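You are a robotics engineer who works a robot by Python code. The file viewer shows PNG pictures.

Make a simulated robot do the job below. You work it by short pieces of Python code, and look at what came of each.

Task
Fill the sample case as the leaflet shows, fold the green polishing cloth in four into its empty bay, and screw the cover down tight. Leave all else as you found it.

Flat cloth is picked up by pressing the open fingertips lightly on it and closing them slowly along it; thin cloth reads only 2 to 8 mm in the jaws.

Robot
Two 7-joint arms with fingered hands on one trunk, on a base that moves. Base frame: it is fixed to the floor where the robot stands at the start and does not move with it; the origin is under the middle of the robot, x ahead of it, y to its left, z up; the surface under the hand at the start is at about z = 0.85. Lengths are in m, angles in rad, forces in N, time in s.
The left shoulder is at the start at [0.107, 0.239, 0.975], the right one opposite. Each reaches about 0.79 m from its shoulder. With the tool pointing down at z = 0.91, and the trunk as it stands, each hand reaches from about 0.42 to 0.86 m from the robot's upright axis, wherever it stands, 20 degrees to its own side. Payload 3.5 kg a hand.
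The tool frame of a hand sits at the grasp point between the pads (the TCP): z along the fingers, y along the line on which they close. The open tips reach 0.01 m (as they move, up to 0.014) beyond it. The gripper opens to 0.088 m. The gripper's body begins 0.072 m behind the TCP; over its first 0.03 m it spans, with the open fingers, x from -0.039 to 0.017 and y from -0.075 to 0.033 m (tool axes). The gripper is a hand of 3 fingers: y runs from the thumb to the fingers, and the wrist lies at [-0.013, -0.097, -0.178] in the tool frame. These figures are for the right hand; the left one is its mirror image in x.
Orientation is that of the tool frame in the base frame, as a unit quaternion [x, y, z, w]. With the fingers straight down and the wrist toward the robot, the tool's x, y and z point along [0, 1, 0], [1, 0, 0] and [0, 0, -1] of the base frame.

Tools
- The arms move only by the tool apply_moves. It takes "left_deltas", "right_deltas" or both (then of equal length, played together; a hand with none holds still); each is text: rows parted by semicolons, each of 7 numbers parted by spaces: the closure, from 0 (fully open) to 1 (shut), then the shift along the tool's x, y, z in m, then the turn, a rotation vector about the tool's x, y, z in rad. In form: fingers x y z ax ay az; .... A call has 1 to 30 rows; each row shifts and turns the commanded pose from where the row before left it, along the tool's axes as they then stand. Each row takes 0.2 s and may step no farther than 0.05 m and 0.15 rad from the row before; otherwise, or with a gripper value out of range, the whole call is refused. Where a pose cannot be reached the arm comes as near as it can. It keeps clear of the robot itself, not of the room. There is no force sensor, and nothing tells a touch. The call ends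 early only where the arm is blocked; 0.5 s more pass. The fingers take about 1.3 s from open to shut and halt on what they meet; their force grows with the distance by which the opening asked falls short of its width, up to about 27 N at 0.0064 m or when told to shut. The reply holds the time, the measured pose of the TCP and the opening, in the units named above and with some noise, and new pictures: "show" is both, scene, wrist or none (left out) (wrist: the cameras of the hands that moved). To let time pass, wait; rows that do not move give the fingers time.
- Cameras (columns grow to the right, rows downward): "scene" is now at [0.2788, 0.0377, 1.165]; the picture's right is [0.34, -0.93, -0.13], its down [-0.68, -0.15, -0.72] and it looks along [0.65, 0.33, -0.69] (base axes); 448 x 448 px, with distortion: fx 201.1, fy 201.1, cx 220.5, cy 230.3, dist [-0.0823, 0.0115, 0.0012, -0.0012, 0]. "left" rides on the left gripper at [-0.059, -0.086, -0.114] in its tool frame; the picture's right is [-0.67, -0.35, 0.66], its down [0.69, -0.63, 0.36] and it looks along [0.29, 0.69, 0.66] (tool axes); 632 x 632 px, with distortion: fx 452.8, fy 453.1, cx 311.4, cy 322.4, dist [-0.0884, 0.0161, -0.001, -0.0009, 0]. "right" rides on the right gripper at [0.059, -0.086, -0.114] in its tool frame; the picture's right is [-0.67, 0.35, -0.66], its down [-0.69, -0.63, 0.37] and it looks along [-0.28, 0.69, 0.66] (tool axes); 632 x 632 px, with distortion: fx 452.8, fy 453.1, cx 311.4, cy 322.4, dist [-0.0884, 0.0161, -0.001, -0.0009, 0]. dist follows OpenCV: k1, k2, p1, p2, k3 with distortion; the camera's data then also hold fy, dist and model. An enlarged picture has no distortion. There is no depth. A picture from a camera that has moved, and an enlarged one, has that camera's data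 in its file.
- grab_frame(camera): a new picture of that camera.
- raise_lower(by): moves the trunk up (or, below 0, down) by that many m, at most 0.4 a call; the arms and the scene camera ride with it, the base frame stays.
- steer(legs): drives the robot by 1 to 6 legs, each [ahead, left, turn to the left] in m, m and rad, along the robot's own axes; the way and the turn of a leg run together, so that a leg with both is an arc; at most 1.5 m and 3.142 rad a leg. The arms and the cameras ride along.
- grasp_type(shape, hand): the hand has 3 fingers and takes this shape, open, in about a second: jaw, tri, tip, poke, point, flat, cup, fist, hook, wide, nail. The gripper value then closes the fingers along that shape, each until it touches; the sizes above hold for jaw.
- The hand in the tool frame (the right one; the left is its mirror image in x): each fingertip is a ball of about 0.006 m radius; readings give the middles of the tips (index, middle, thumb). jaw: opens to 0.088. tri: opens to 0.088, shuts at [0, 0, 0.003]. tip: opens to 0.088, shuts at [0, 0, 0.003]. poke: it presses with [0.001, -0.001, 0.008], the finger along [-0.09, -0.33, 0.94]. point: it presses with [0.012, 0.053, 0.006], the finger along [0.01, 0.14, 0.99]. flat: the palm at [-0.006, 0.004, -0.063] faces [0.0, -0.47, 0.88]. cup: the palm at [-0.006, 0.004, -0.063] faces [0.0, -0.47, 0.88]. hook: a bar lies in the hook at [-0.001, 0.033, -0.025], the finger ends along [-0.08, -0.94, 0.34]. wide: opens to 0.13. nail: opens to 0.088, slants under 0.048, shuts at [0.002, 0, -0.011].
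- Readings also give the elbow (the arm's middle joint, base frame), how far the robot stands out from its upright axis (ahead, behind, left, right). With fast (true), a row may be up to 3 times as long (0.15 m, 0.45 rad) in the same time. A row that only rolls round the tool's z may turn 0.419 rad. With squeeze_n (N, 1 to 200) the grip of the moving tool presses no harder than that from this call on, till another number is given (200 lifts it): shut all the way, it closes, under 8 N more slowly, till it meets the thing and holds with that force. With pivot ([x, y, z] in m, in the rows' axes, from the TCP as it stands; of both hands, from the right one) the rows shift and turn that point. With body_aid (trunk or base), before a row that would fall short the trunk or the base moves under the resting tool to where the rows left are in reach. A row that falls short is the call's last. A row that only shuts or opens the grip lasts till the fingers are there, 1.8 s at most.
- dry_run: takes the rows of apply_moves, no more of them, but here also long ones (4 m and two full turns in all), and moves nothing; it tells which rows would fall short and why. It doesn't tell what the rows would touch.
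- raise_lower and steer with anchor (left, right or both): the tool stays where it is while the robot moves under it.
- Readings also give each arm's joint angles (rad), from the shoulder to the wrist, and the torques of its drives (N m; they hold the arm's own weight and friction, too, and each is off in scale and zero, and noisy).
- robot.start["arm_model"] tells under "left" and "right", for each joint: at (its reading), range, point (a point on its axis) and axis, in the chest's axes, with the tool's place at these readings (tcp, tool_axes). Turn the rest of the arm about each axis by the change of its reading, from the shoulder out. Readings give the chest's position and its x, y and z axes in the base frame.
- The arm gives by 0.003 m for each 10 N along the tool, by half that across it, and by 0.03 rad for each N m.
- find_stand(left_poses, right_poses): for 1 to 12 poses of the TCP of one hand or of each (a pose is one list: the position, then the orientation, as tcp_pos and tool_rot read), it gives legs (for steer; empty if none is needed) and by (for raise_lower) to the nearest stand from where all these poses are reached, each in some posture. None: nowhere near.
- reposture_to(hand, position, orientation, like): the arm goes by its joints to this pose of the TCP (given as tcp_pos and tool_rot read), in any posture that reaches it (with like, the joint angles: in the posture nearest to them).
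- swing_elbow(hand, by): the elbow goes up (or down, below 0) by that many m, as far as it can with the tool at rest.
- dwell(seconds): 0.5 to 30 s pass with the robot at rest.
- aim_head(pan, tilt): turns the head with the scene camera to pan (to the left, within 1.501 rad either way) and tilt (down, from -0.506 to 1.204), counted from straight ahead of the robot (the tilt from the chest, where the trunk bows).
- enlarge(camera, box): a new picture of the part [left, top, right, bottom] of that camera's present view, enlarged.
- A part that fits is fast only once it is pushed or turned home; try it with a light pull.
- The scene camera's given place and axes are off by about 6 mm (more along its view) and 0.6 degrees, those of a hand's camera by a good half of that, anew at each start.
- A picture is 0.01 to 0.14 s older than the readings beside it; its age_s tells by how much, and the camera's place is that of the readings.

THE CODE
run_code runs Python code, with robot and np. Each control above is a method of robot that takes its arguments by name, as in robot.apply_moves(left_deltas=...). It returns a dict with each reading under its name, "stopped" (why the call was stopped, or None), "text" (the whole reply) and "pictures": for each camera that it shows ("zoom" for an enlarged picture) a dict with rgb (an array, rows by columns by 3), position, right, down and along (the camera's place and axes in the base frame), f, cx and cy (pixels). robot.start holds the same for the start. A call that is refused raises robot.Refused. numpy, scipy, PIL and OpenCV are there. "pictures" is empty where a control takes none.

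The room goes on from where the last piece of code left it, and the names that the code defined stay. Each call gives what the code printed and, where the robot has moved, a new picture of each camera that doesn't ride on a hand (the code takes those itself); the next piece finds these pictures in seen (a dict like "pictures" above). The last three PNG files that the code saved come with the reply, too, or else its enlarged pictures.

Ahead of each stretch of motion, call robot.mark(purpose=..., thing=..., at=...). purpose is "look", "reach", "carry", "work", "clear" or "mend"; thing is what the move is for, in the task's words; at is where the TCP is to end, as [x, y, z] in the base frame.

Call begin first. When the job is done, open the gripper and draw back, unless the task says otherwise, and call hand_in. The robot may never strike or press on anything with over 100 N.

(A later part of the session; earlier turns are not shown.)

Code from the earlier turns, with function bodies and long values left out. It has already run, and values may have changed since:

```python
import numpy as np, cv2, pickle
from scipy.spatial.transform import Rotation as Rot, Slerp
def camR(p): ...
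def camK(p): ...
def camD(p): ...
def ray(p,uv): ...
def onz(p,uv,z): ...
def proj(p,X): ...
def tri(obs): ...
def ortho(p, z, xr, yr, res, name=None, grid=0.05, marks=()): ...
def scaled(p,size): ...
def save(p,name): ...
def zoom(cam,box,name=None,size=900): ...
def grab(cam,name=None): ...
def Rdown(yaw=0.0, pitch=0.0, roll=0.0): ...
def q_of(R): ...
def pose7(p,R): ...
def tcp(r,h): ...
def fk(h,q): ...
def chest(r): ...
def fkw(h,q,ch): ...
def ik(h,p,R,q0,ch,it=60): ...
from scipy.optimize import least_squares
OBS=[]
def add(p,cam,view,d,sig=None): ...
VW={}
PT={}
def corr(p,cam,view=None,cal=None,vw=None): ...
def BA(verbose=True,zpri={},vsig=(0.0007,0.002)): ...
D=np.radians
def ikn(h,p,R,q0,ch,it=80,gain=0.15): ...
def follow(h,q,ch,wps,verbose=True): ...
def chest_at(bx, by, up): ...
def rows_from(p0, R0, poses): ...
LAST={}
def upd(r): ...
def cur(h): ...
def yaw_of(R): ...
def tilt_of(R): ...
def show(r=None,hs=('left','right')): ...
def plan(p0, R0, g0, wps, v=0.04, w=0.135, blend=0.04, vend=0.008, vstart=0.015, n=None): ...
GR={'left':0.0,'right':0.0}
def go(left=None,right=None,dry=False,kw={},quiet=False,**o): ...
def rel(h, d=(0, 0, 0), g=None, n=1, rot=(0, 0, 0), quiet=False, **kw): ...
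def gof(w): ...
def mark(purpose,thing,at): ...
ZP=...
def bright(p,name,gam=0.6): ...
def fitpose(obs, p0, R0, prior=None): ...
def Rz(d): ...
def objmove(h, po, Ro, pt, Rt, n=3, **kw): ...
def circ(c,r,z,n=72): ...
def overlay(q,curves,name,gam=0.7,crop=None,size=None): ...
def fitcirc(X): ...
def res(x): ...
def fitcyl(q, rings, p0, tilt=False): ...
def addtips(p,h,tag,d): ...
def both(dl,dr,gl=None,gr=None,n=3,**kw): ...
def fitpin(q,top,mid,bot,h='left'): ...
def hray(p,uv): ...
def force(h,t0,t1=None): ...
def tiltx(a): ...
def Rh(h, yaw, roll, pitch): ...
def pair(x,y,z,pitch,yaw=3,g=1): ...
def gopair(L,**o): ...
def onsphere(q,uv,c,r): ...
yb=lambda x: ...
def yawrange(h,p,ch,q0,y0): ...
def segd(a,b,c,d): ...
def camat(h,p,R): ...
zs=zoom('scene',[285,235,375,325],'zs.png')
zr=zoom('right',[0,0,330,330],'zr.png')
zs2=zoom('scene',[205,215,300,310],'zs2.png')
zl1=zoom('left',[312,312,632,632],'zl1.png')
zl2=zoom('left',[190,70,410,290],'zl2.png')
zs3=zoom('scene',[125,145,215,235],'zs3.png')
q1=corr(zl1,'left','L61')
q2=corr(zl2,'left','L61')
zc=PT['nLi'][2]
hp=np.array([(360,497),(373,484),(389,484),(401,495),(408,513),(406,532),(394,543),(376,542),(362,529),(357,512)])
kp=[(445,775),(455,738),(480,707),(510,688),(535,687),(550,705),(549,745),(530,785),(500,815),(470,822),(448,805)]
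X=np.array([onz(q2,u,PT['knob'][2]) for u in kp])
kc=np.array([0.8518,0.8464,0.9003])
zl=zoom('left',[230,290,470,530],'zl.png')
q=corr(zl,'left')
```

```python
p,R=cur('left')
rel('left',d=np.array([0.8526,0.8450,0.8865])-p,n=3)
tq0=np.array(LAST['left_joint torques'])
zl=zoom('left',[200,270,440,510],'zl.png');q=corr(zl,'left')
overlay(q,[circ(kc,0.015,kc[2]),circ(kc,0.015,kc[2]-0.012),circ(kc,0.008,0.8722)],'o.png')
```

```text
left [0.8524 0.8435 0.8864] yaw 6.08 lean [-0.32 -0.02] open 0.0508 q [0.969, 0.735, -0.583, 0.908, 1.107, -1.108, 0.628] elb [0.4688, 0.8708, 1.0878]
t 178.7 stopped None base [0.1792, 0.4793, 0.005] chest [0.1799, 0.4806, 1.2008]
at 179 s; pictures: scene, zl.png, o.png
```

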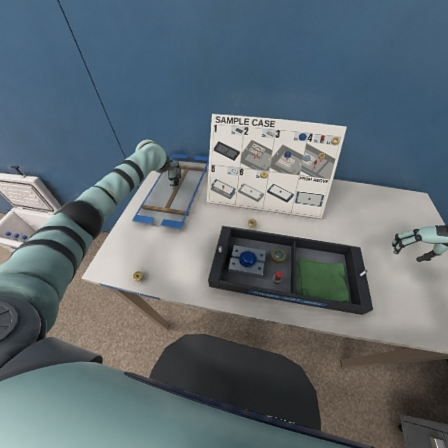

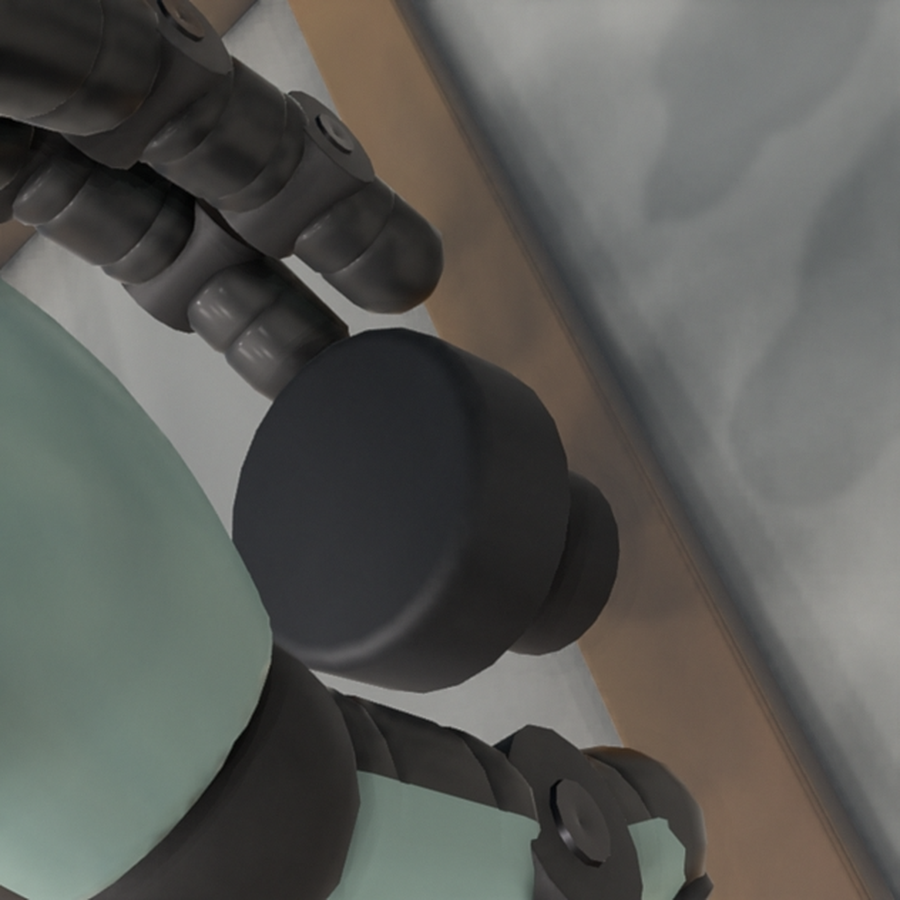

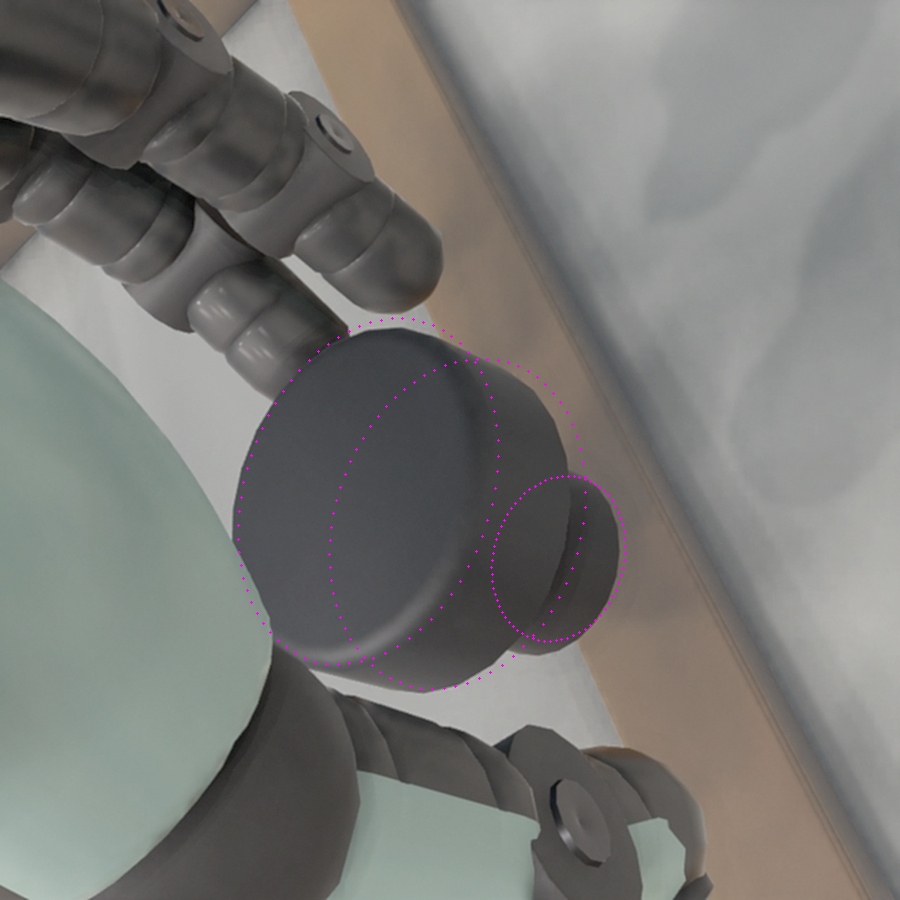

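```python
p,R=cur('left')
rows=rows_from(p,R,[(0.55,p+[-0.0007,0.002,0],R),(1.0,p+[-0.0007,0.002,0],R)])
r=upd(robot.apply_moves(left_deltas=rows,squeeze_n=15));GR['left']=1.0;show(r,['left'])
print(LAST['left_fingertips'])
tq0=np.array(LAST['left_joint torques'])
pl=grab('left','l.png')
zl=zoom('left',[200,270,440,510],'zl.png');q=corr(zl,'left')
overlay(q,[circ(kc,0.015,kc[2]),circ(kc,0.015,kc[2]-0.012),circ(kc,0.008,0.8722)],'o.png')
zs3=zoom('scene',[125,145,215,235],'zs3.png');bright(zs3,'zs3.png',0.65)
```

```text
left [0.8527 0.8457 0.8872] yaw 6.16 lean [-0.31 -0.18] open 0.0191 q [0.965, 0.742, -0.579, 0.918, 1.108, -1.114, 0.635] elb [0.4649, 0.871, 1.0852]
t 181.2 stopped None base [0.1792, 0.4793, 0.005] chest [0.1812, 0.481, 1.2008]
[[-0.0059, 0.0168, 0.0027], [0.0095, 0.0117, 0.002], [0.0005, -0.0169, 0.0019]]
at 181 s; pictures: scene, zl.png, o.png, zs3.png
```

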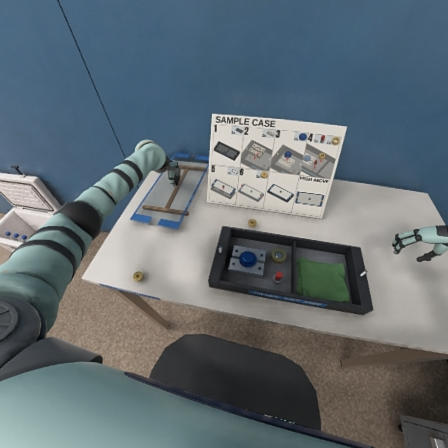

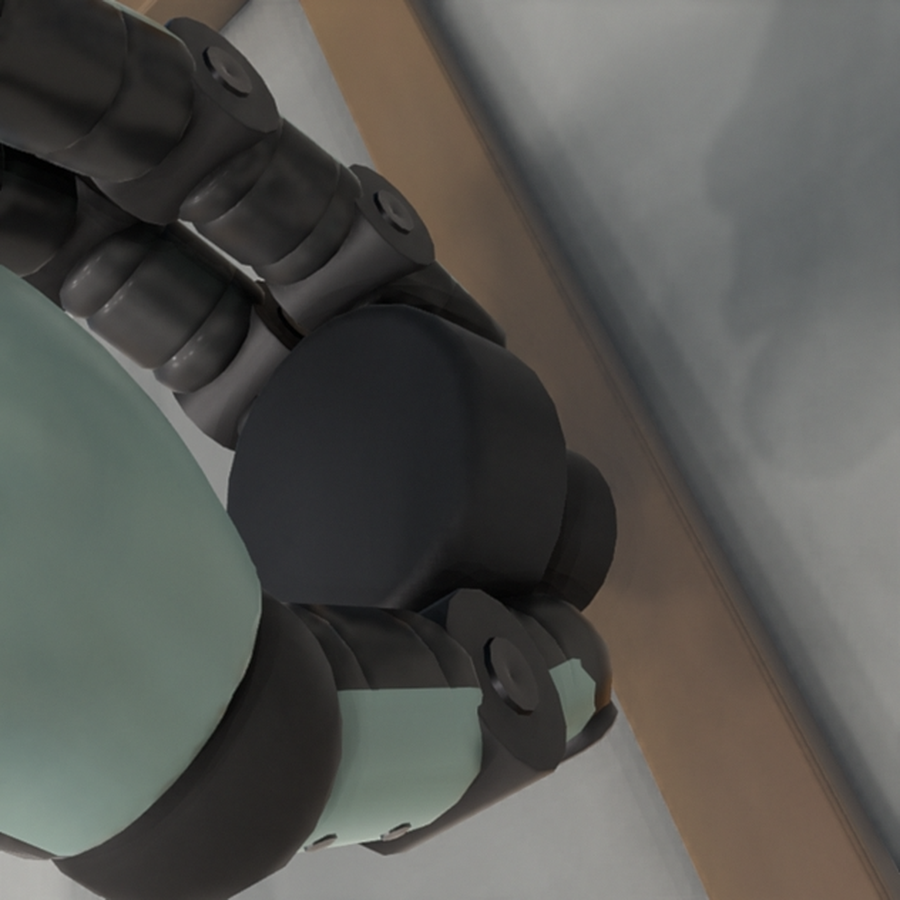

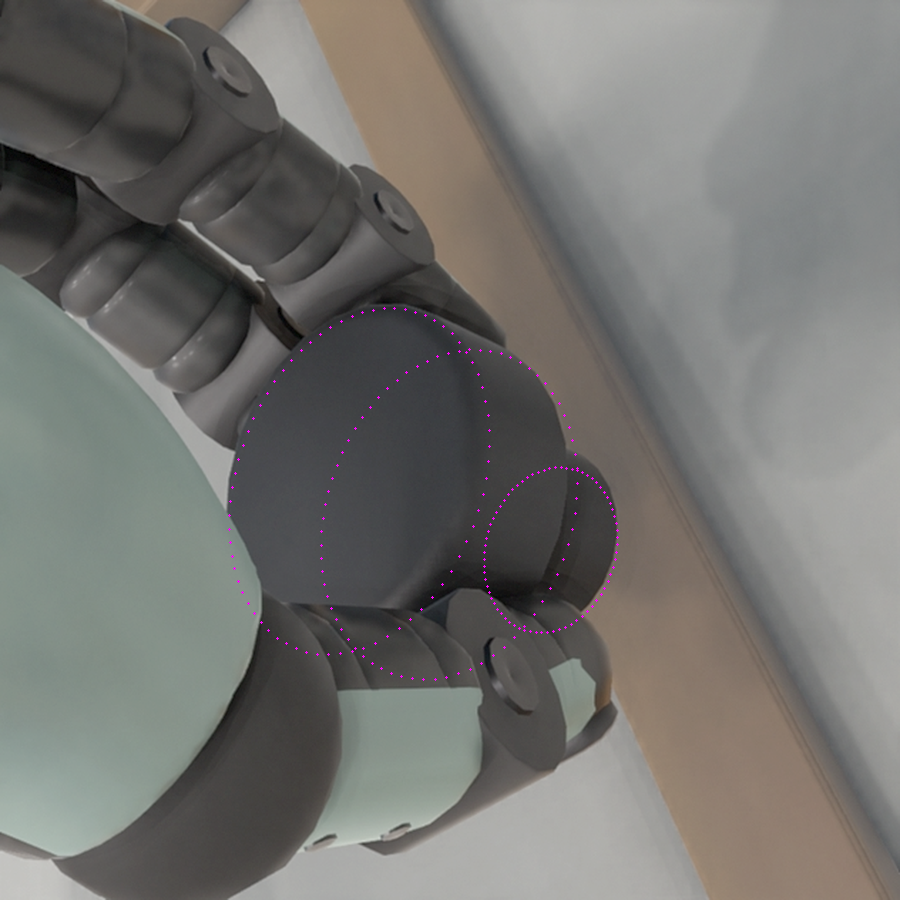

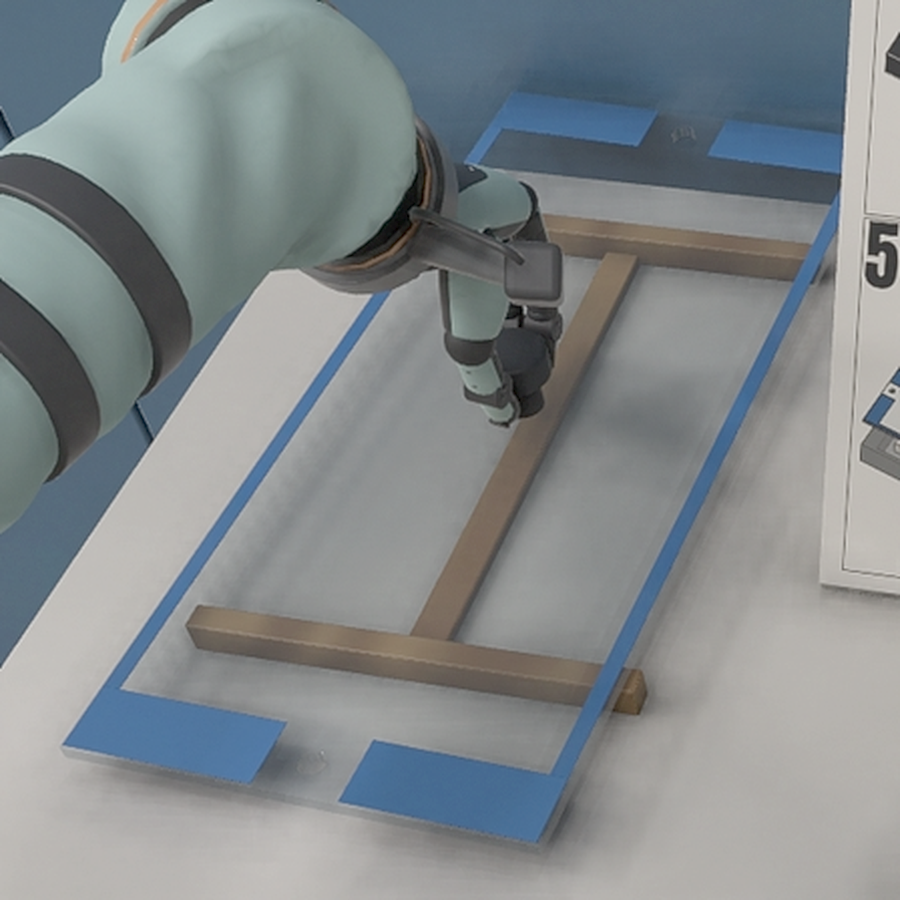

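```python
mark('carry','cover',(0.59,0.394,0.921))
p,R=cur('left')
go(left=[(1,p+[0,0,0.025],R),(1,p+[-0.02,0,0.065],R)],v=0.02,vstart=0.005,blend=0.02)
print(LAST['left_fingertips'],force('left',tq0))
pl=grab('left','l.png')
zs3=zoom('scene',[115,130,215,230],'zs3.png');bright(zs3,'zs3.png',0.65)
```

```text
left [0.8309 0.8462 0.9515] yaw 6.16 lean [-0.16 -0.01] open 0.0191 q [0.944, 0.862, -0.531, 1.178, 1.199, -1.335, 0.798] elb [0.4501, 0.9027, 1.0994]
t 183.2 stopped None base [0.1792, 0.4793, 0.005] chest [0.1811, 0.4811, 1.2008]
[[-0.0064, 0.0141, 0.0026], [0.0095, 0.0117, 0.002], [-0.0009, -0.0159, 0.0019]] [-0.4119 -0.6122  1.3062]
at 183 s; pictures: scene, l.png, zs3.png
```

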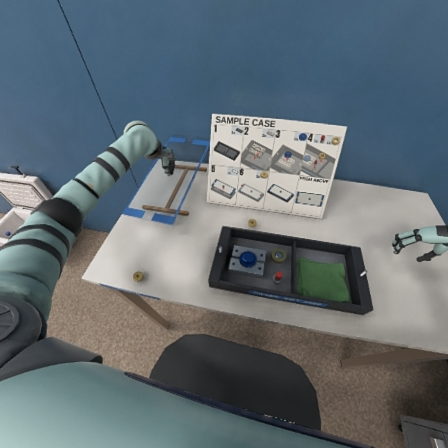

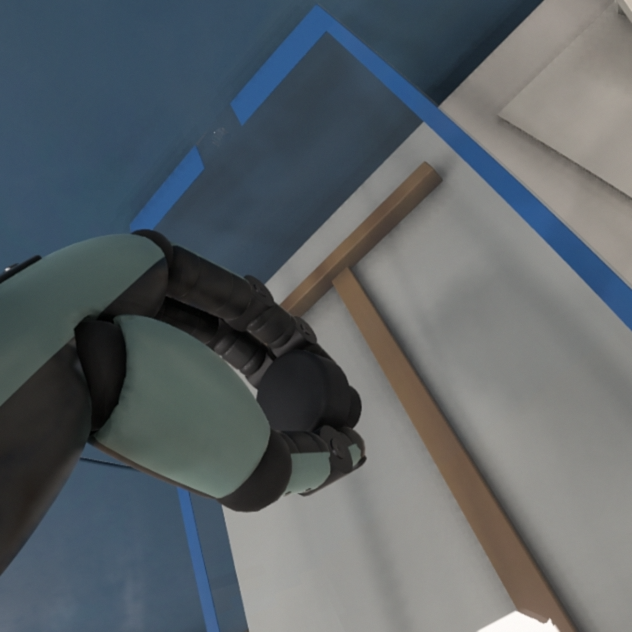

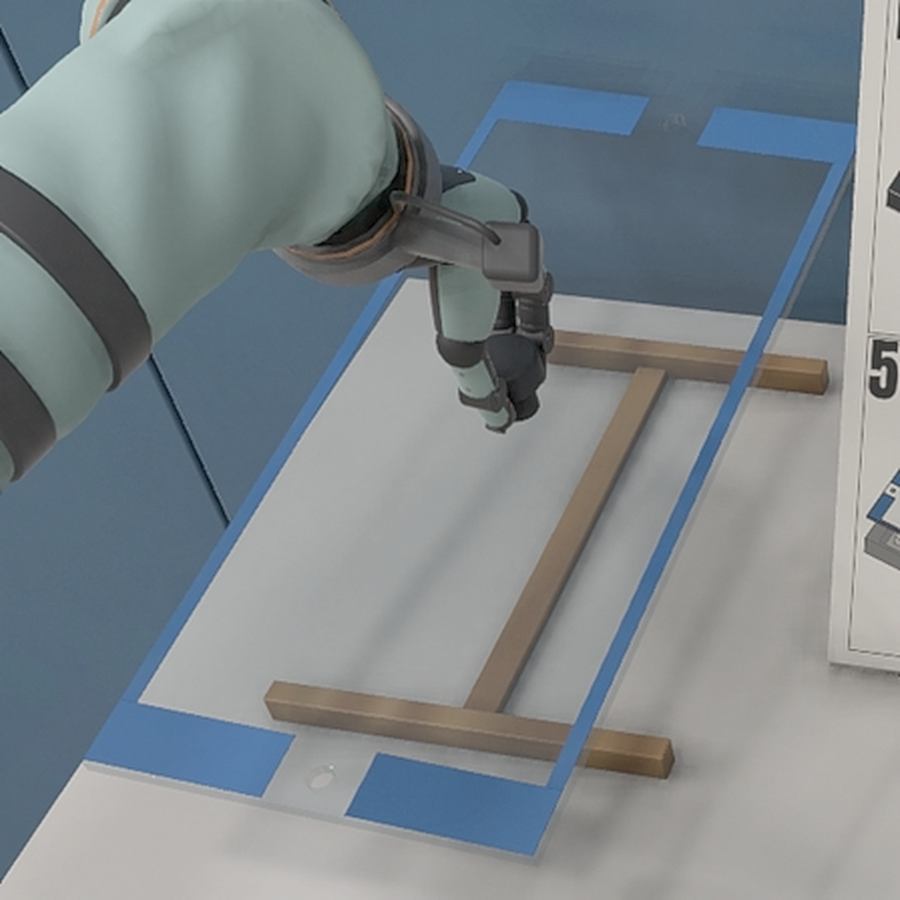

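```python
cn=np.mean([PT[k] for k in('nLi','nLo','nRi','nRo')],0);cf=np.mean([PT[k] for k in('fLi','fLo','fRi','fRo')],0)
c0=(cn+cf)/2;R0c=Rz(np.degrees(np.arctan2(*(cf-cn)[[1,0]])))
print({k:np.round(R0c.T@(PT[k]-c0),4) for k in('nLi','nLo','nRi','nRo','fLi','fLo','fRi','fRo','vNL','vNR','vFL','knob')})
a,b,g_,w_=0.1802,0.2085,0.0172,0.092
CM={'nLi':(-a,g_,0),'nLo':(-b,g_,0),'nRi':(-a,-g_,0),'nRo':(-b,-g_,0),'fLi':(a,g_,0),'fLo':(b,g_,0),'fRi':(a,-g_,0),'fRo':(b,-g_,0),'vNL':(-b,w_,0),'vNR':(-b,-w_,0),'vFL':(b,w_,0),'vFR':(b,-w_,0),'hN':(-0.1944,0,0),'hF':(0.1944,0,0)}
def fitcover(views,p0,R0,prior=None):
    obs=[(q,CM[k],np.array(uv,float)) for q,d in views for k,uv in d.items()]
    pc,Rc=fitpose(obs,p0,R0,prior)
    print('cover',np.round(pc,4),'yaw %.2f'%np.degrees(np.arctan2(Rc[1,0],Rc[0,0])),'far end up %.2f left side up %.2f deg'%(np.degrees(Rc[2,0]),np.degrees(Rc[2,1])))
    for k in('hN','hF'):print(k,np.round(pc+Rc@CM[k],4))
    return pc,Rc
qs=corr(zs3,'scene','S61');ql=corr(pl,'left')
p,R=cur('left')
pc,Rc=fitcover([(qs,{'vNL':(84,760),'nLi':(295,736),'nLo':(262,797),'nRi':(379,753),'nRo':(346,815),'vNR':(536,855),'fLi':(631,135),'fLo':(649,98),'fRi':(697,144),'fRo':(714,108),'vFL':(508,81)}),
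 (ql,{'vFR':(317,5),'fRo':(230,103),'fRi':(241,125),'fLo':(196,146),'fLi':(204,167)})],p-[0,0,0.014],R0c)
print('in tool',R.T@(pc-p))
```

```text
{'nLi': array([-0.1802,  0.0172, -0.    ]), 'nLo': array([-0.2085,  0.0173, -0.0001]), 'nRi': array([-0.1801, -0.0173,  0.    ]), 'nRo': array([-0.2089, -0.0173,  0.    ]), 'fLi': array([ 0.1808,  0.0169, -0.    ]), 'fLo': array([0.2085, 0.0175, 0.    ]), 'fRi': array([ 0.1804, -0.0172,  0.    ]), 'fRo': array([ 0.2079, -0.0172,  0.    ]), 'vNL': array([-0.2087,  0.0918,  0.    ]), 'vNR': array([-0.2087, -0.0921, -0.0001]), 'vFL': array([ 0.2077,  0.0918, -0.0001]), 'knob': array([-0.0015, -0.0004,  0.0281])}
fit residuals [ 0.2 -0.5  0.8  0.2  0.1  0.1 -0.3  0.   0.4 -0.1 -0.7 -0.2 -2.2  0.2  0.1  0.5 -0.4  0.1  2.  -1.  -1.1 -0.6  0.2 -1.   0.7  0.7  1.2 -0.  -0.3 -0.9  0.6
  1.3]
cover [0.8348 0.8451 0.9405] yaw -0.20 far end up 6.35 left side up 0.21 deg
hN [0.6416 0.8458 0.919 ]
hF [1.028  0.8444 0.9621]
in tool [-0.0015  0.0038  0.0109]
at 183 s; pictures: none, as the robot has not moved
```

```python
print('leaflet corner',onz(qs,(830,662),0.853),{k:v for k,v in LAST.items() if 'stands' in k or 'out' in k})
pT,RT=R.T@(pc-p),R.T@Rc   # cover in tool
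def hand_for(c,yaw,up=0):
    Rc_=Rz(yaw)@Rot.from_rotvec([0,-D(up),0]).as_matrix()
    Rh=Rc_@RT.T;return (1,np.array(c)-Rh@pT,Rh)
sL,sR=PT['studL'],PT['studR'];cC=(sL+sR)/2;yC=np.degrees(np.arctan2(*(sR-sL)[[1,0]]));print(cC,yC)
W=[hand_for((0.615,0.855,0.965),-4),hand_for((0.555,0.74,0.965),-42),hand_for((0.575,0.54,0.965),-78),hand_for((cC[0],cC[1],0.952),yC)]
P=plan(p,R,1,W,v=0.036,w=0.11,blend=0.06)
print(len(P))
for g,pp,RR in P:
    c=pp+RR@pT;Rc_=RR@RT
    e=np.array([c+Rc_@[u,v,0] for u in np.linspace(-b,b,41) for v in np.linspace(-w_,w_,19)])
    dl=np.hypot(np.maximum(0.80-e[:,0],0),np.maximum(e[:,1]-0.715,0)).min()
    db=np.hypot(e[:,0]-0.18,e[:,1]-0.48).min()
    print(np.round(c,3),'leaf %.3f body %.3f zmin %.3f'%(dl,db,e[:,2].min()-0.005))
follow('left',LAST['left_joint angles'],chest(LAST),[(str(i),w[1],w[2]) for i,w in enumerate(W)])
go(left=W,v=0.036,w=0.11,blend=0.06,dry=True)
```

```text
leaflet corner [0.8029 0.7038 0.853 ] {'stands out': [0.699, 0.265, 0.494, 0.566], "left joints allow a turn about the tool's z of": [0.873, -1.396], "right joints allow a turn about the tool's z of": [2.443, -0.873], 'left hand out of reach, approached as far as the arm can': 'row 3 (row 3: joint 4 at its end (1 is at the shoulder); short by 0.012 m and 0.0 rad)'}
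[0.5907 0.3942 0.9263] -86.99490642117635
25
[0.816 0.846 0.943] leaf 0.037 body 0.509 zmin 0.916
[0.787 0.847 0.946] leaf 0.037 body 0.486 zmin 0.922
[0.752 0.849 0.95 ] leaf 0.036 body 0.459 zmin 0.930
[0.718 0.85  0.954] leaf 0.035 body 0.434 zmin 0.938
[0.683 0.852 0.957] leaf 0.035 body 0.410 zmin 0.945
[0.648 0.85  0.961] leaf 0.031 body 0.387 zmin 0.953
[0.62  0.839 0.964] leaf 0.013 body 0.364 zmin 0.959
[0.606 0.828 0.964] leaf 0.004 body 0.362 zmin 0.959
[0.594 0.813 0.965] leaf 0.017 body 0.361 zmin 0.960
[0.584 0.795 0.965] leaf 0.022 body 0.361 zmin 0.960
[0.575 0.777 0.965] leaf 0.017 body 0.362 zmin 0.960
[0.568 0.758 0.965] leaf 0.009 body 0.361 zmin 0.960
[0.563 0.738 0.965] leaf 0.020 body 0.357 zmin 0.960
[0.56  0.706 0.965] leaf 0.032 body 0.342 zmin 0.960
[0.562 0.672 0.965] leaf 0.042 body 0.330 zmin 0.960
[0.565 0.638 0.965] leaf 0.052 body 0.321 zmin 0.960
[0.569 0.604 0.965] leaf 0.064 body 0.314 zmin 0.960
[0.572 0.57  0.965] leaf 0.078 body 0.309 zmin 0.960
[0.575 0.536 0.964] leaf 0.092 body 0.307 zmin 0.959
[0.579 0.502 0.961] leaf 0.095 body 0.305 zmin 0.956
[0.583 0.469 0.959] leaf 0.098 body 0.306 zmin 0.954
[0.586 0.442 0.956] leaf 0.101 body 0.307 zmin 0.951
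[0.588 0.421 0.954] leaf 0.104 body 0.310 zmin 0.949
[0.59  0.405 0.953] leaf 0.105 body 0.312 zmin 0.948
[0.591 0.394 0.952] leaf 0.107 body 0.314 zmin 0.947
0        err 0.0000 [ 0.36  1.45 -0.31  2.08  1.49 -1.4   1.15] margin 0.43 elbow [0.29 1.01 1.16]
1        err 0.0000 [ 0.41  1.37 -0.36  2.32  1.62 -1.36  0.71] margin 0.19 elbow [0.3  1.01 1.14]
2        err 0.0000 [ 0.98  0.79 -0.82  2.08  1.7  -1.59  0.52] margin 0.43 elbow [0.46 0.88 1.09]
3        err 0.0000 [ 1.21  0.38 -1.    1.69  1.62 -1.51  0.42] margin 0.78 elbow [0.51 0.75 1.1 ]
25 rows
every row is in reach
left fingertips at the last pose, as now bent (base frame): [[0.587, 0.383, 0.958], [0.601, 0.387, 0.96], [0.587, 0.413, 0.963]]
at 183 s; pictures: scene
```

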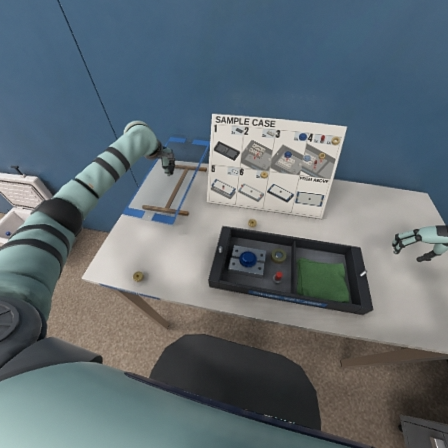

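```python
W=[hand_for((0.565,0.868,0.965),-3),hand_for((0.53,0.745,0.965),-43),hand_for((0.565,0.54,0.965),-78),hand_for((cC[0],cC[1],0.952),yC)]
P=plan(p,R,1,W,v=0.038,w=0.115,blend=0.06)
dl=[];db=[]
for g,pp,RR in P:
    c=pp+RR@pT;Rc_=RR@RT
    e=np.array([c+Rc_@[u,v,0] for u in np.linspace(-b,b,41) for v in np.linspace(-w_,w_,19)])
    dl.append(np.hypot(np.maximum(0.80-e[:,0],0),np.maximum(e[:,1]-0.715,0)).min());db.append(np.hypot(e[:,0]-0.18,e[:,1]-0.48).min())
print(len(P),np.round(dl,3),min(db))
follow('left',LAST['left_joint angles'],chest(LAST),[(str(i),w[1],w[2]) for i,w in enumerate(W)])
t=robot.dry_run(left_deltas=rows_from(p,R,P))['text'];print(t)
if min(dl)>0.025 and 'every row is in reach' in t:
    go(left=W,v=0.038,w=0.115,blend=0.06)
    print(LAST['left_fingertips'])
    pl=grab('left','l.png');pr=grab('right','r.png')
```

```text
25 [0.038 0.04  0.041 0.043 0.045 0.047 0.044 0.037 0.052 0.06  0.057 0.045 0.042 0.052 0.06  0.067 0.076 0.087 0.1   0.103 0.104 0.105 0.105 0.106 0.107] 0.2969865926583679
0        err 0.0000 [-0.01  1.65 -0.07  2.22  1.45 -1.18  1.17] margin 0.30 elbow [0.24 1.02 1.22]
1        err 0.0000 [ 0.3   1.46 -0.29  2.4   1.61 -1.27  0.69] margin 0.12 elbow [0.28 1.01 1.16]
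2        err 0.0000 [ 0.97  0.8  -0.82  2.12  1.69 -1.59  0.55] margin 0.39 elbow [0.46 0.88 1.09]
3        err 0.0000 [ 1.21  0.38 -1.    1.69  1.62 -1.51  0.42] margin 0.78 elbow [0.51 0.75 1.1 ]
every row is in reach
left fingertips at the last pose, as now bent (base frame): [[0.586, 0.383, 0.959], [0.601, 0.387, 0.96], [0.587, 0.413, 0.963]]
left [0.5912 0.3986 0.9647] yaw -80.90 lean [-0.63  6.49] open 0.0171 q [1.15, 0.347, -0.929, 1.705, 1.609, -1.609, 0.438] elb [0.5059, 0.7441, 1.0797]
t 189.4 stopped None base [0.1792, 0.4793, 0.005] chest [0.1806, 0.4786, 1.201]
[[-0.0043, 0.0129, 0.0025], [0.0092, 0.0124, 0.0035], [0.0001, -0.014, 0.0018]]
at 189 s; pictures: scene, l.png, r.png
```

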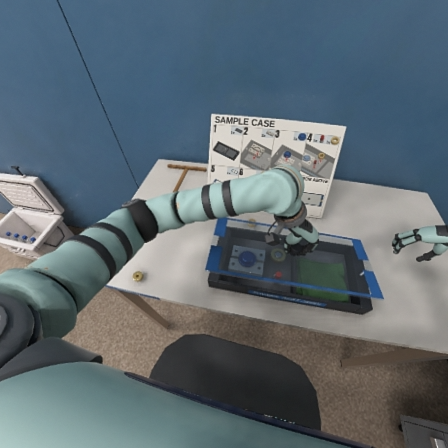

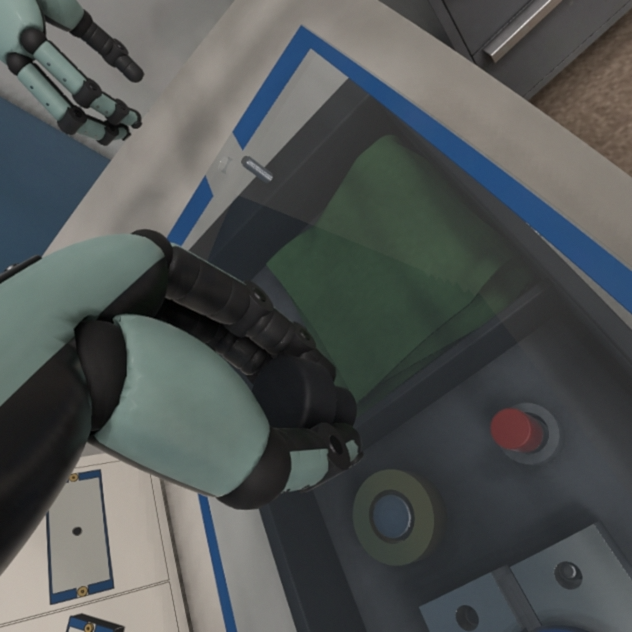

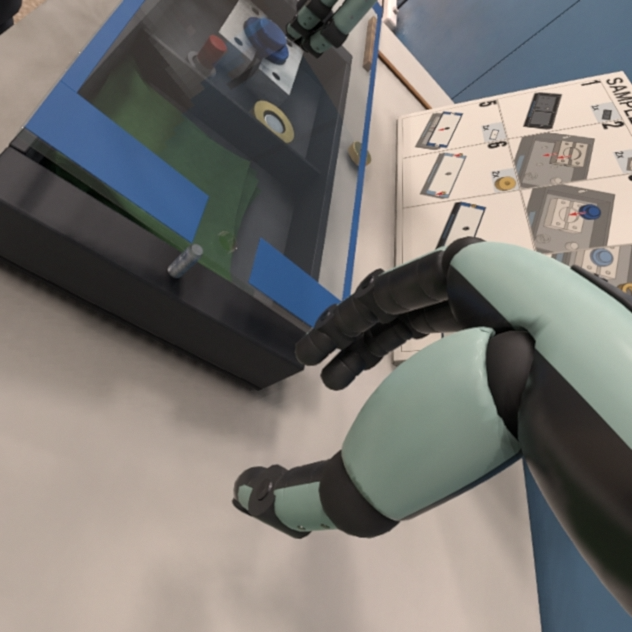

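```python
def cov_views():
    global za,zb,zr
    za=zoom('scene',[185,205,265,285],'za.png');bright(za,'za.png',0.65)
    zb=zoom('scene',[320,225,400,305],'zb.png');bright(zb,'zb.png',0.65)
    zr=zoom('right',[10,70,310,370],'zr.png');bright(zr,'zr.png',0.6)
cov_views()
```

```text
at 189 s; pictures: za.png, zb.png, zr.png
```

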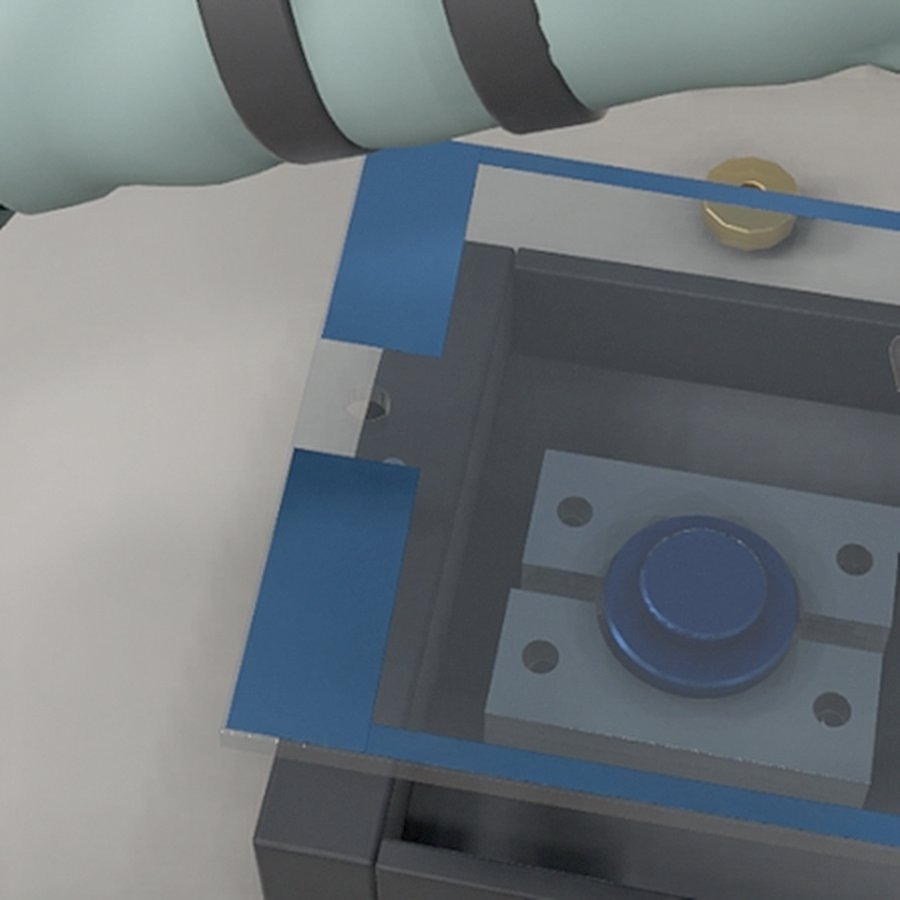

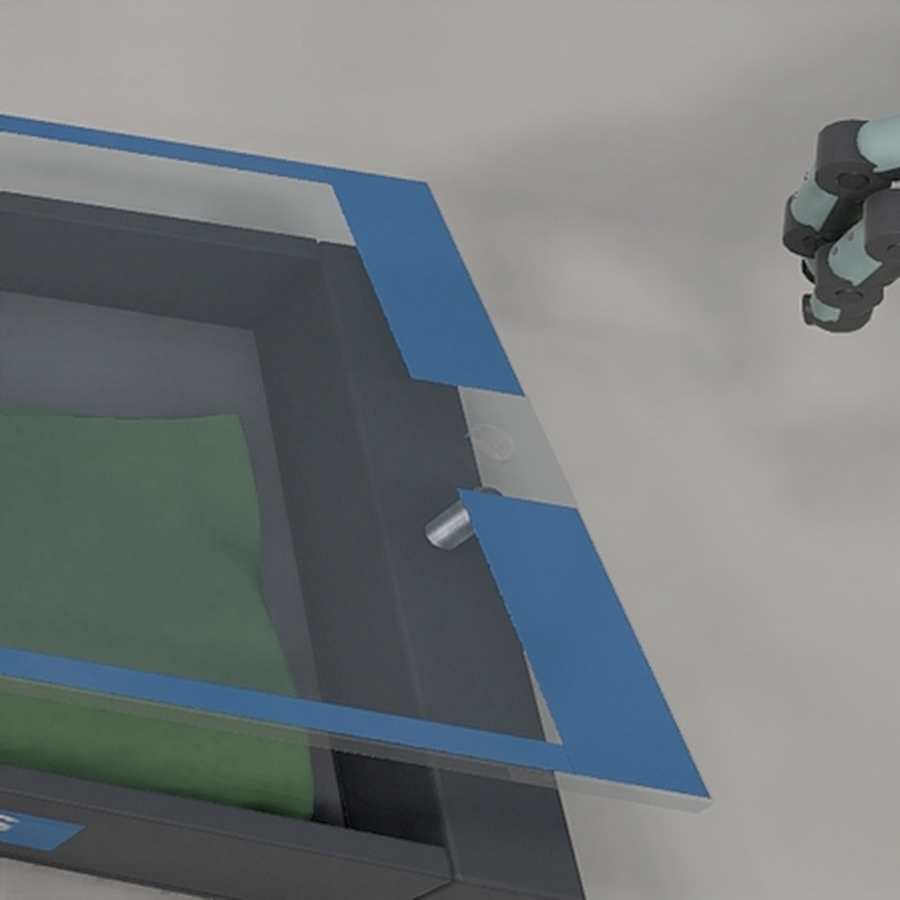

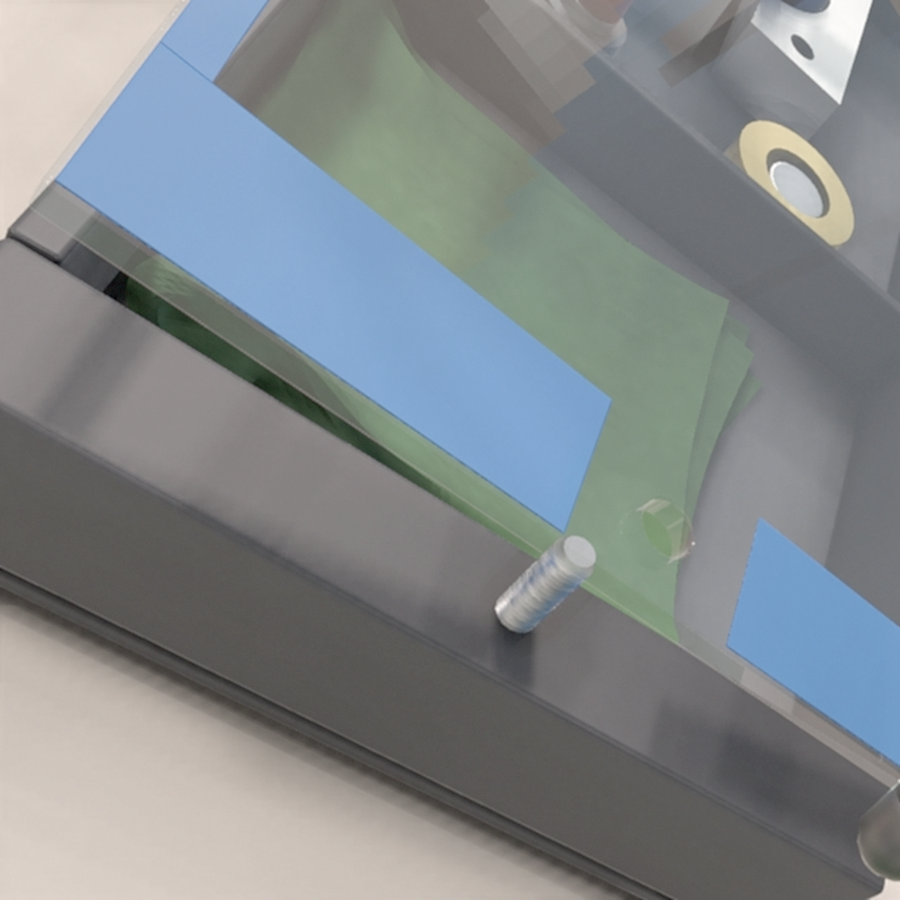

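```python
q_=corr(zs,'scene','S61');q2_=corr(zs2,'scene','S61')
LM={'studL':PT['studL'],'studR':PT['studR'],'cNL':PT['cNL'],'nut2':PT['nut2'],'cFL':PT['cFL'],'cFR':PT['cFR'],'cNR':PT['cNR']}
LM['jNR']=onz(q_,(750,707),0.9012);LM['jFR']=onz(q_,(624,118),0.9012);LM['flFR']=onz(q_,(563,199),0.8614)
LM['jFL']=onz(q2_,(245,115),0.9012);LM['jNL']=onz(q2_,(131,624),0.9012)
LM['jawFL']=onz(q2_,(269,281),0.886);LM['jawNL']=onz(q2_,(220,498),0.886)
def fixview(p,cam,d,view=None,sig=(0.001,0.002),s=1.5):
    def res(x):
        q=corr(p,cam,vw=x+(VW[view] if view else 0))
        return np.r_[np.concatenate([(proj(q,LM[k])-uv)/s for k,uv in d.items()]),x/np.repeat(sig,3)]
    r=least_squares(res,np.zeros(6),x_scale=1e-3)
    print(cam,'view',np.round(r.x,4),'res',np.round(r.fun[:-6]*s,1))
    return corr(p,cam,vw=r.x+(VW[view] if view else 0))
qa=fixview(za,'scene',{'cNL':(253,838),'jFL':(516,249),'jNL':(379,863),'jawFL':(546,450),'jawNL':(485,711)})
qb=fixview(zb,'scene',{'jFR':(318,241),'jNR':(453,880),'flFR':(252,330)})
qr=fixview(zr,'right',{'studR':(578,552)})
p,R=cur('left')
pc,Rc=fitcover([(qa,{'nLo':(322,339),'nLi':(441,357),'nRo':(295,448),'nRi':(419,468),'vNR':(226,730)}),
 (qb,{'vFL':(427,182),'fLi':(412,377),'fLo':(525,396),'fRi':(459,489),'fRo':(578,509),'vFR':(711,798)}),
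 (qr,{'vFR':(55,181),'fRi':(611,399),'fRo':(564,532),'fLi':(761,519),'fLo':(727,645)})],p-[0,0,0.012],Rz(yC))
print(sL,sR,yC)
ql=corr(pl,'left');print(np.round(proj(ql,np.array([pc+Rc@CM[k] for k in('vFR','fRo','fRi','fLo','fLi')])),1))
print('in tool',R.T@(pc-p))
```

```text
scene view [ 0.      0.0004 -0.0004 -0.     -0.0003 -0.0012] res [ 2.3  2.4  0.4 -0.5 -1.9 -0.4 -1.  -1.2  0.2 -0.4]
scene view [ 0.0001  0.     -0.0003  0.      0.0005 -0.0003] res [-0.2  0.4  0.2  0.4  0.  -0.9]
right view [-0.0008 -0.0005 -0.0003  0.0005 -0.0007  0.    ] res [-0.3 -0.2]
fit residuals [-0.1 -1.7 -0.7 -0.2 -0.4  0.4 -0.6  1.2 -0.6 -0.1 -0.7 -1.   1.4 -0.3 -0.1 -1.   1.2  0.1 -0.7 -0.3  0.1  0.9  0.6 -1.  -0.8  2.6 -0.7 -0.6 -0.9  0.6  0.4
 -0. ]
cover [0.5899 0.3976 0.9547] yaw -84.16 far end up -4.46 left side up -7.40 deg
hN [0.5702 0.5904 0.9698]
hF [0.6096 0.2048 0.9396]
[0.5805 0.5882 0.9265] [0.6009 0.2001 0.9262] -86.99490642117635
[[302.6  23.3]
 [233.3 130.5]
 [243.5 148.8]
 [205.8 174.2]
 [213.7 194.8]]
in tool [-0.0015  0.002   0.0099]
at 189 s; pictures: none, as the robot has not moved
```

```python
objmove('left',pc,Rc,(cC[0],cC[1],0.9445),Rz(yC),n=5)
print(LAST['left_fingertips'])
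pl=grab('left','l.png');cov_views()
```

```text
left [0.591  0.3943 0.9541] yaw -83.33 lean [7.41 2.6 ] open 0.0169 q [1.066, 0.353, -0.927, 1.794, 1.426, -1.518, 0.34] elb [0.4944, 0.751, 1.0575]
t 190.6 stopped None base [0.1792, 0.4793, 0.005] chest [0.1805, 0.4786, 1.2009]
[[-0.0043, 0.0129, 0.0025], [0.0092, 0.0124, 0.0035], [0.0001, -0.014, 0.0018]]
at 191 s; pictures: scene, za.png, zb.png, zr.png
```

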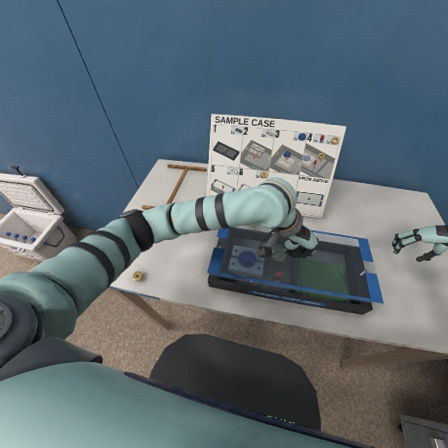

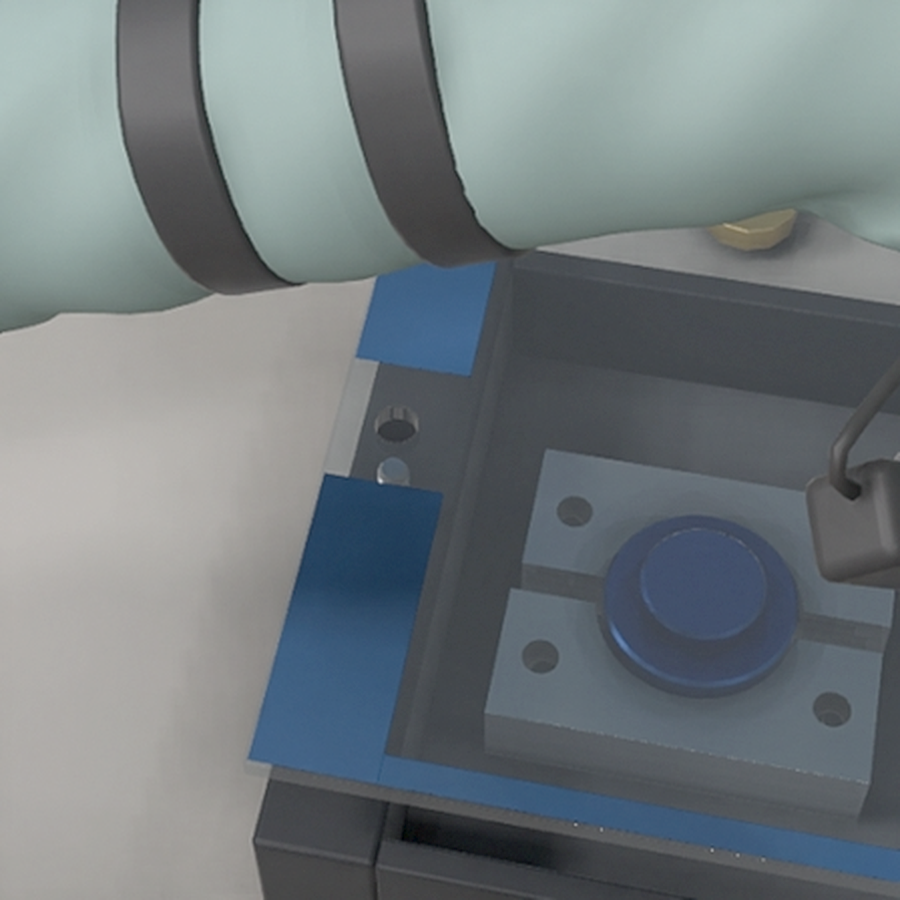

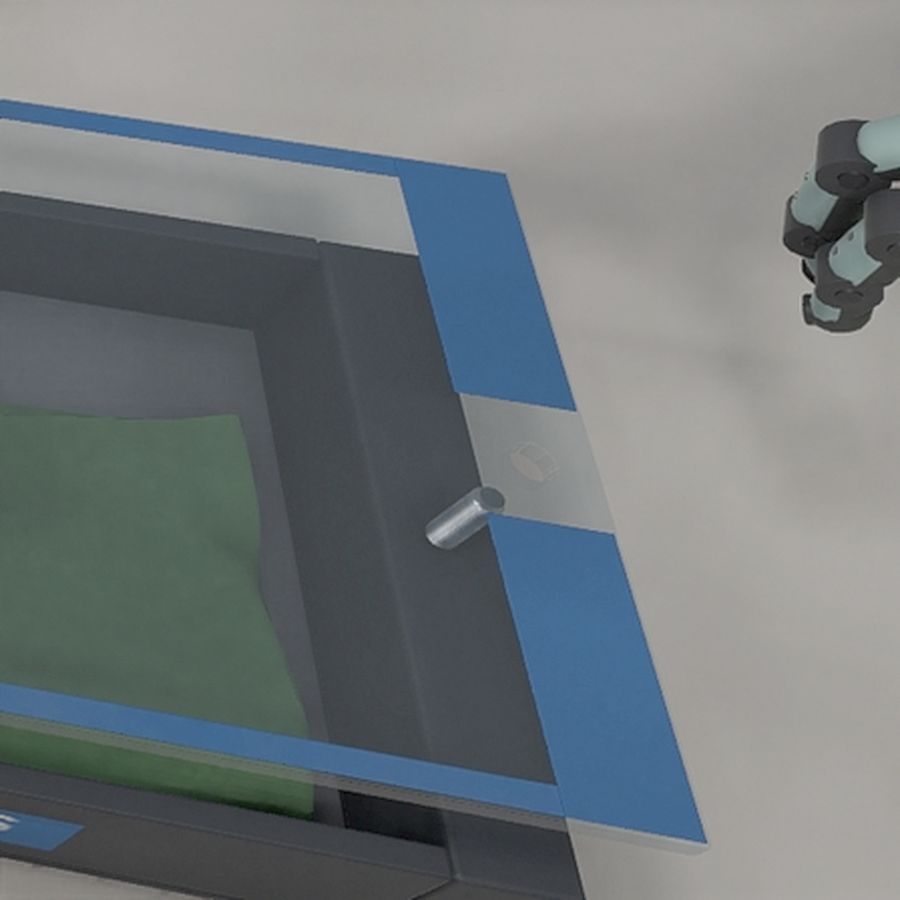

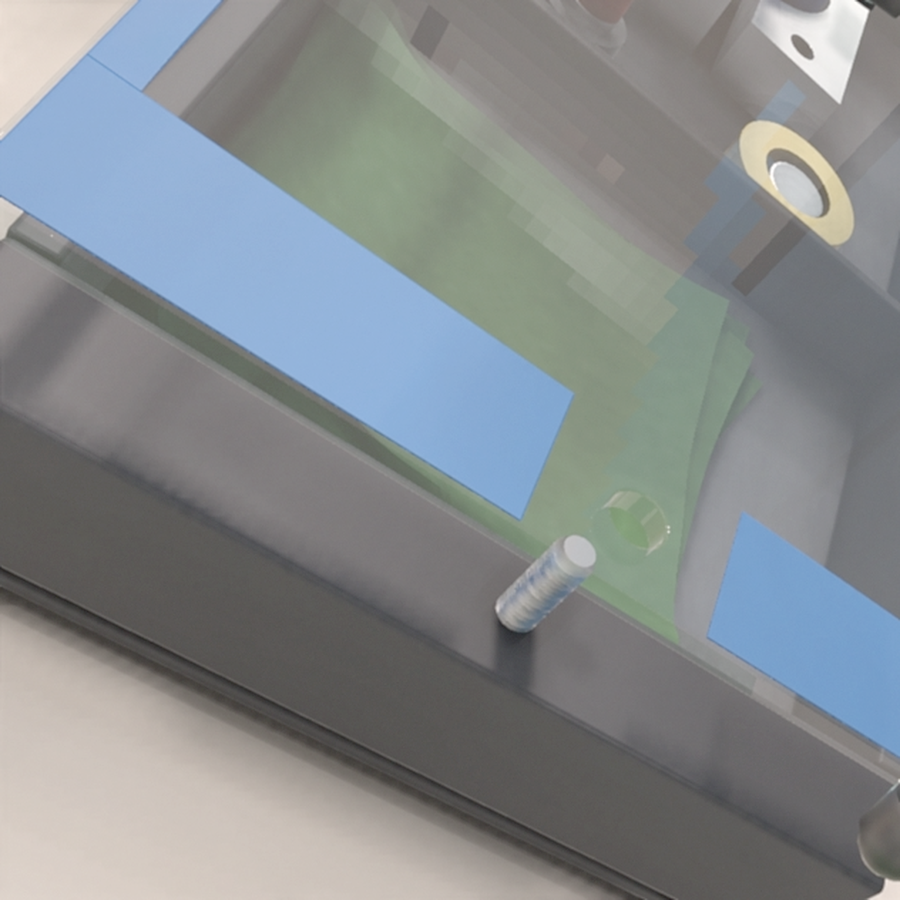

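```python
def fixall():
    global qa,qb,qr
    qa=fixview(za,'scene',{'studL':(394,468),'jNL':(379,863),'jawFL':(546,450),'jawNL':(485,711)})
    qb=fixview(zb,'scene',{'jFR':(318,241),'jNR':(453,880),'flFR':(252,330),'studR':(489,499)})
    qr=fixview(zr,'right',{'studR':(578,552)})
fixall()
pc,Rc=fitcover([(qa,{'nLo':(356,357),'nLi':(471,376),'nRo':(325,474),'nRi':(443,493),'vNR':(251,758)}),
 (qb,{'vFL':(506,173),'fLi':(454,391),'fLo':(577,411),'fRi':(486,514),'fRo':(615,534),'vFR':(707,843)}),
 (qr,{'fRi':(574,394),'fRo':(521,519),'fLi':(742,512),'fLo':(707,636)})],pc,Rz(yC))
print(np.round(pc+Rc@CM['hN']-sL,4),np.round(pc+Rc@CM['hF']-sR,4))
hl=pc+Rc@CM['hN'];hr=pc+Rc@CM['hF']
overlay(qa,[circ(hl,0.0053,hl[2],24),circ(hl,0.0053,hl[2]-0.004,24),circ(sL,0.003,sL[2],24)],'o1.png',crop=(310,360,490,540),size=700)
overlay(qr,[circ(hr,0.0053,hr[2],24),circ(hr,0.0053,hr[2]-0.004,24),circ(sR,0.003,sR[2],24),circ(sR,0.004,0.9012,24)],'o2.png',crop=(470,420,730,680),size=800)
```

```text
scene view [-0.      0.0001 -0.0002 -0.0001 -0.      0.0002] res [ 1.1 -0.4 -1.   0.5 -0.8 -0.6  0.8  0.4]
scene view [ 0.0002 -0.     -0.0003  0.      0.0005 -0.0004] res [-0.2  0.5  0.2  0.3  0.  -0.8 -0.  -0.2]
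right view [-0.0007 -0.0005 -0.0003  0.0004 -0.0007 -0.    ] res [-0.3 -0.2]
fit residuals [ 1.5  0.5 -0.8 -0.4  1.1 -0.6 -0.2  0.1 -2.2  0.5 -1.2  0.6  2.   0.4 -0.8 -0.2  1.9 -0.6 -1.5  0.7 -0.3  1.1 -0.7  1.  -0.2 -1.5  1.2  1.8  1.3 -0.4]
cover [0.5925 0.3929 0.9444] yaw -86.76 far end up -0.28 left side up -0.57 deg
hN [0.5815 0.587  0.9454]
hF [0.6034 0.1988 0.9434]
[ 0.001  -0.0013  0.0189] [ 0.0026 -0.0013  0.0173]
at 191 s; pictures: o1.png, o2.png
```

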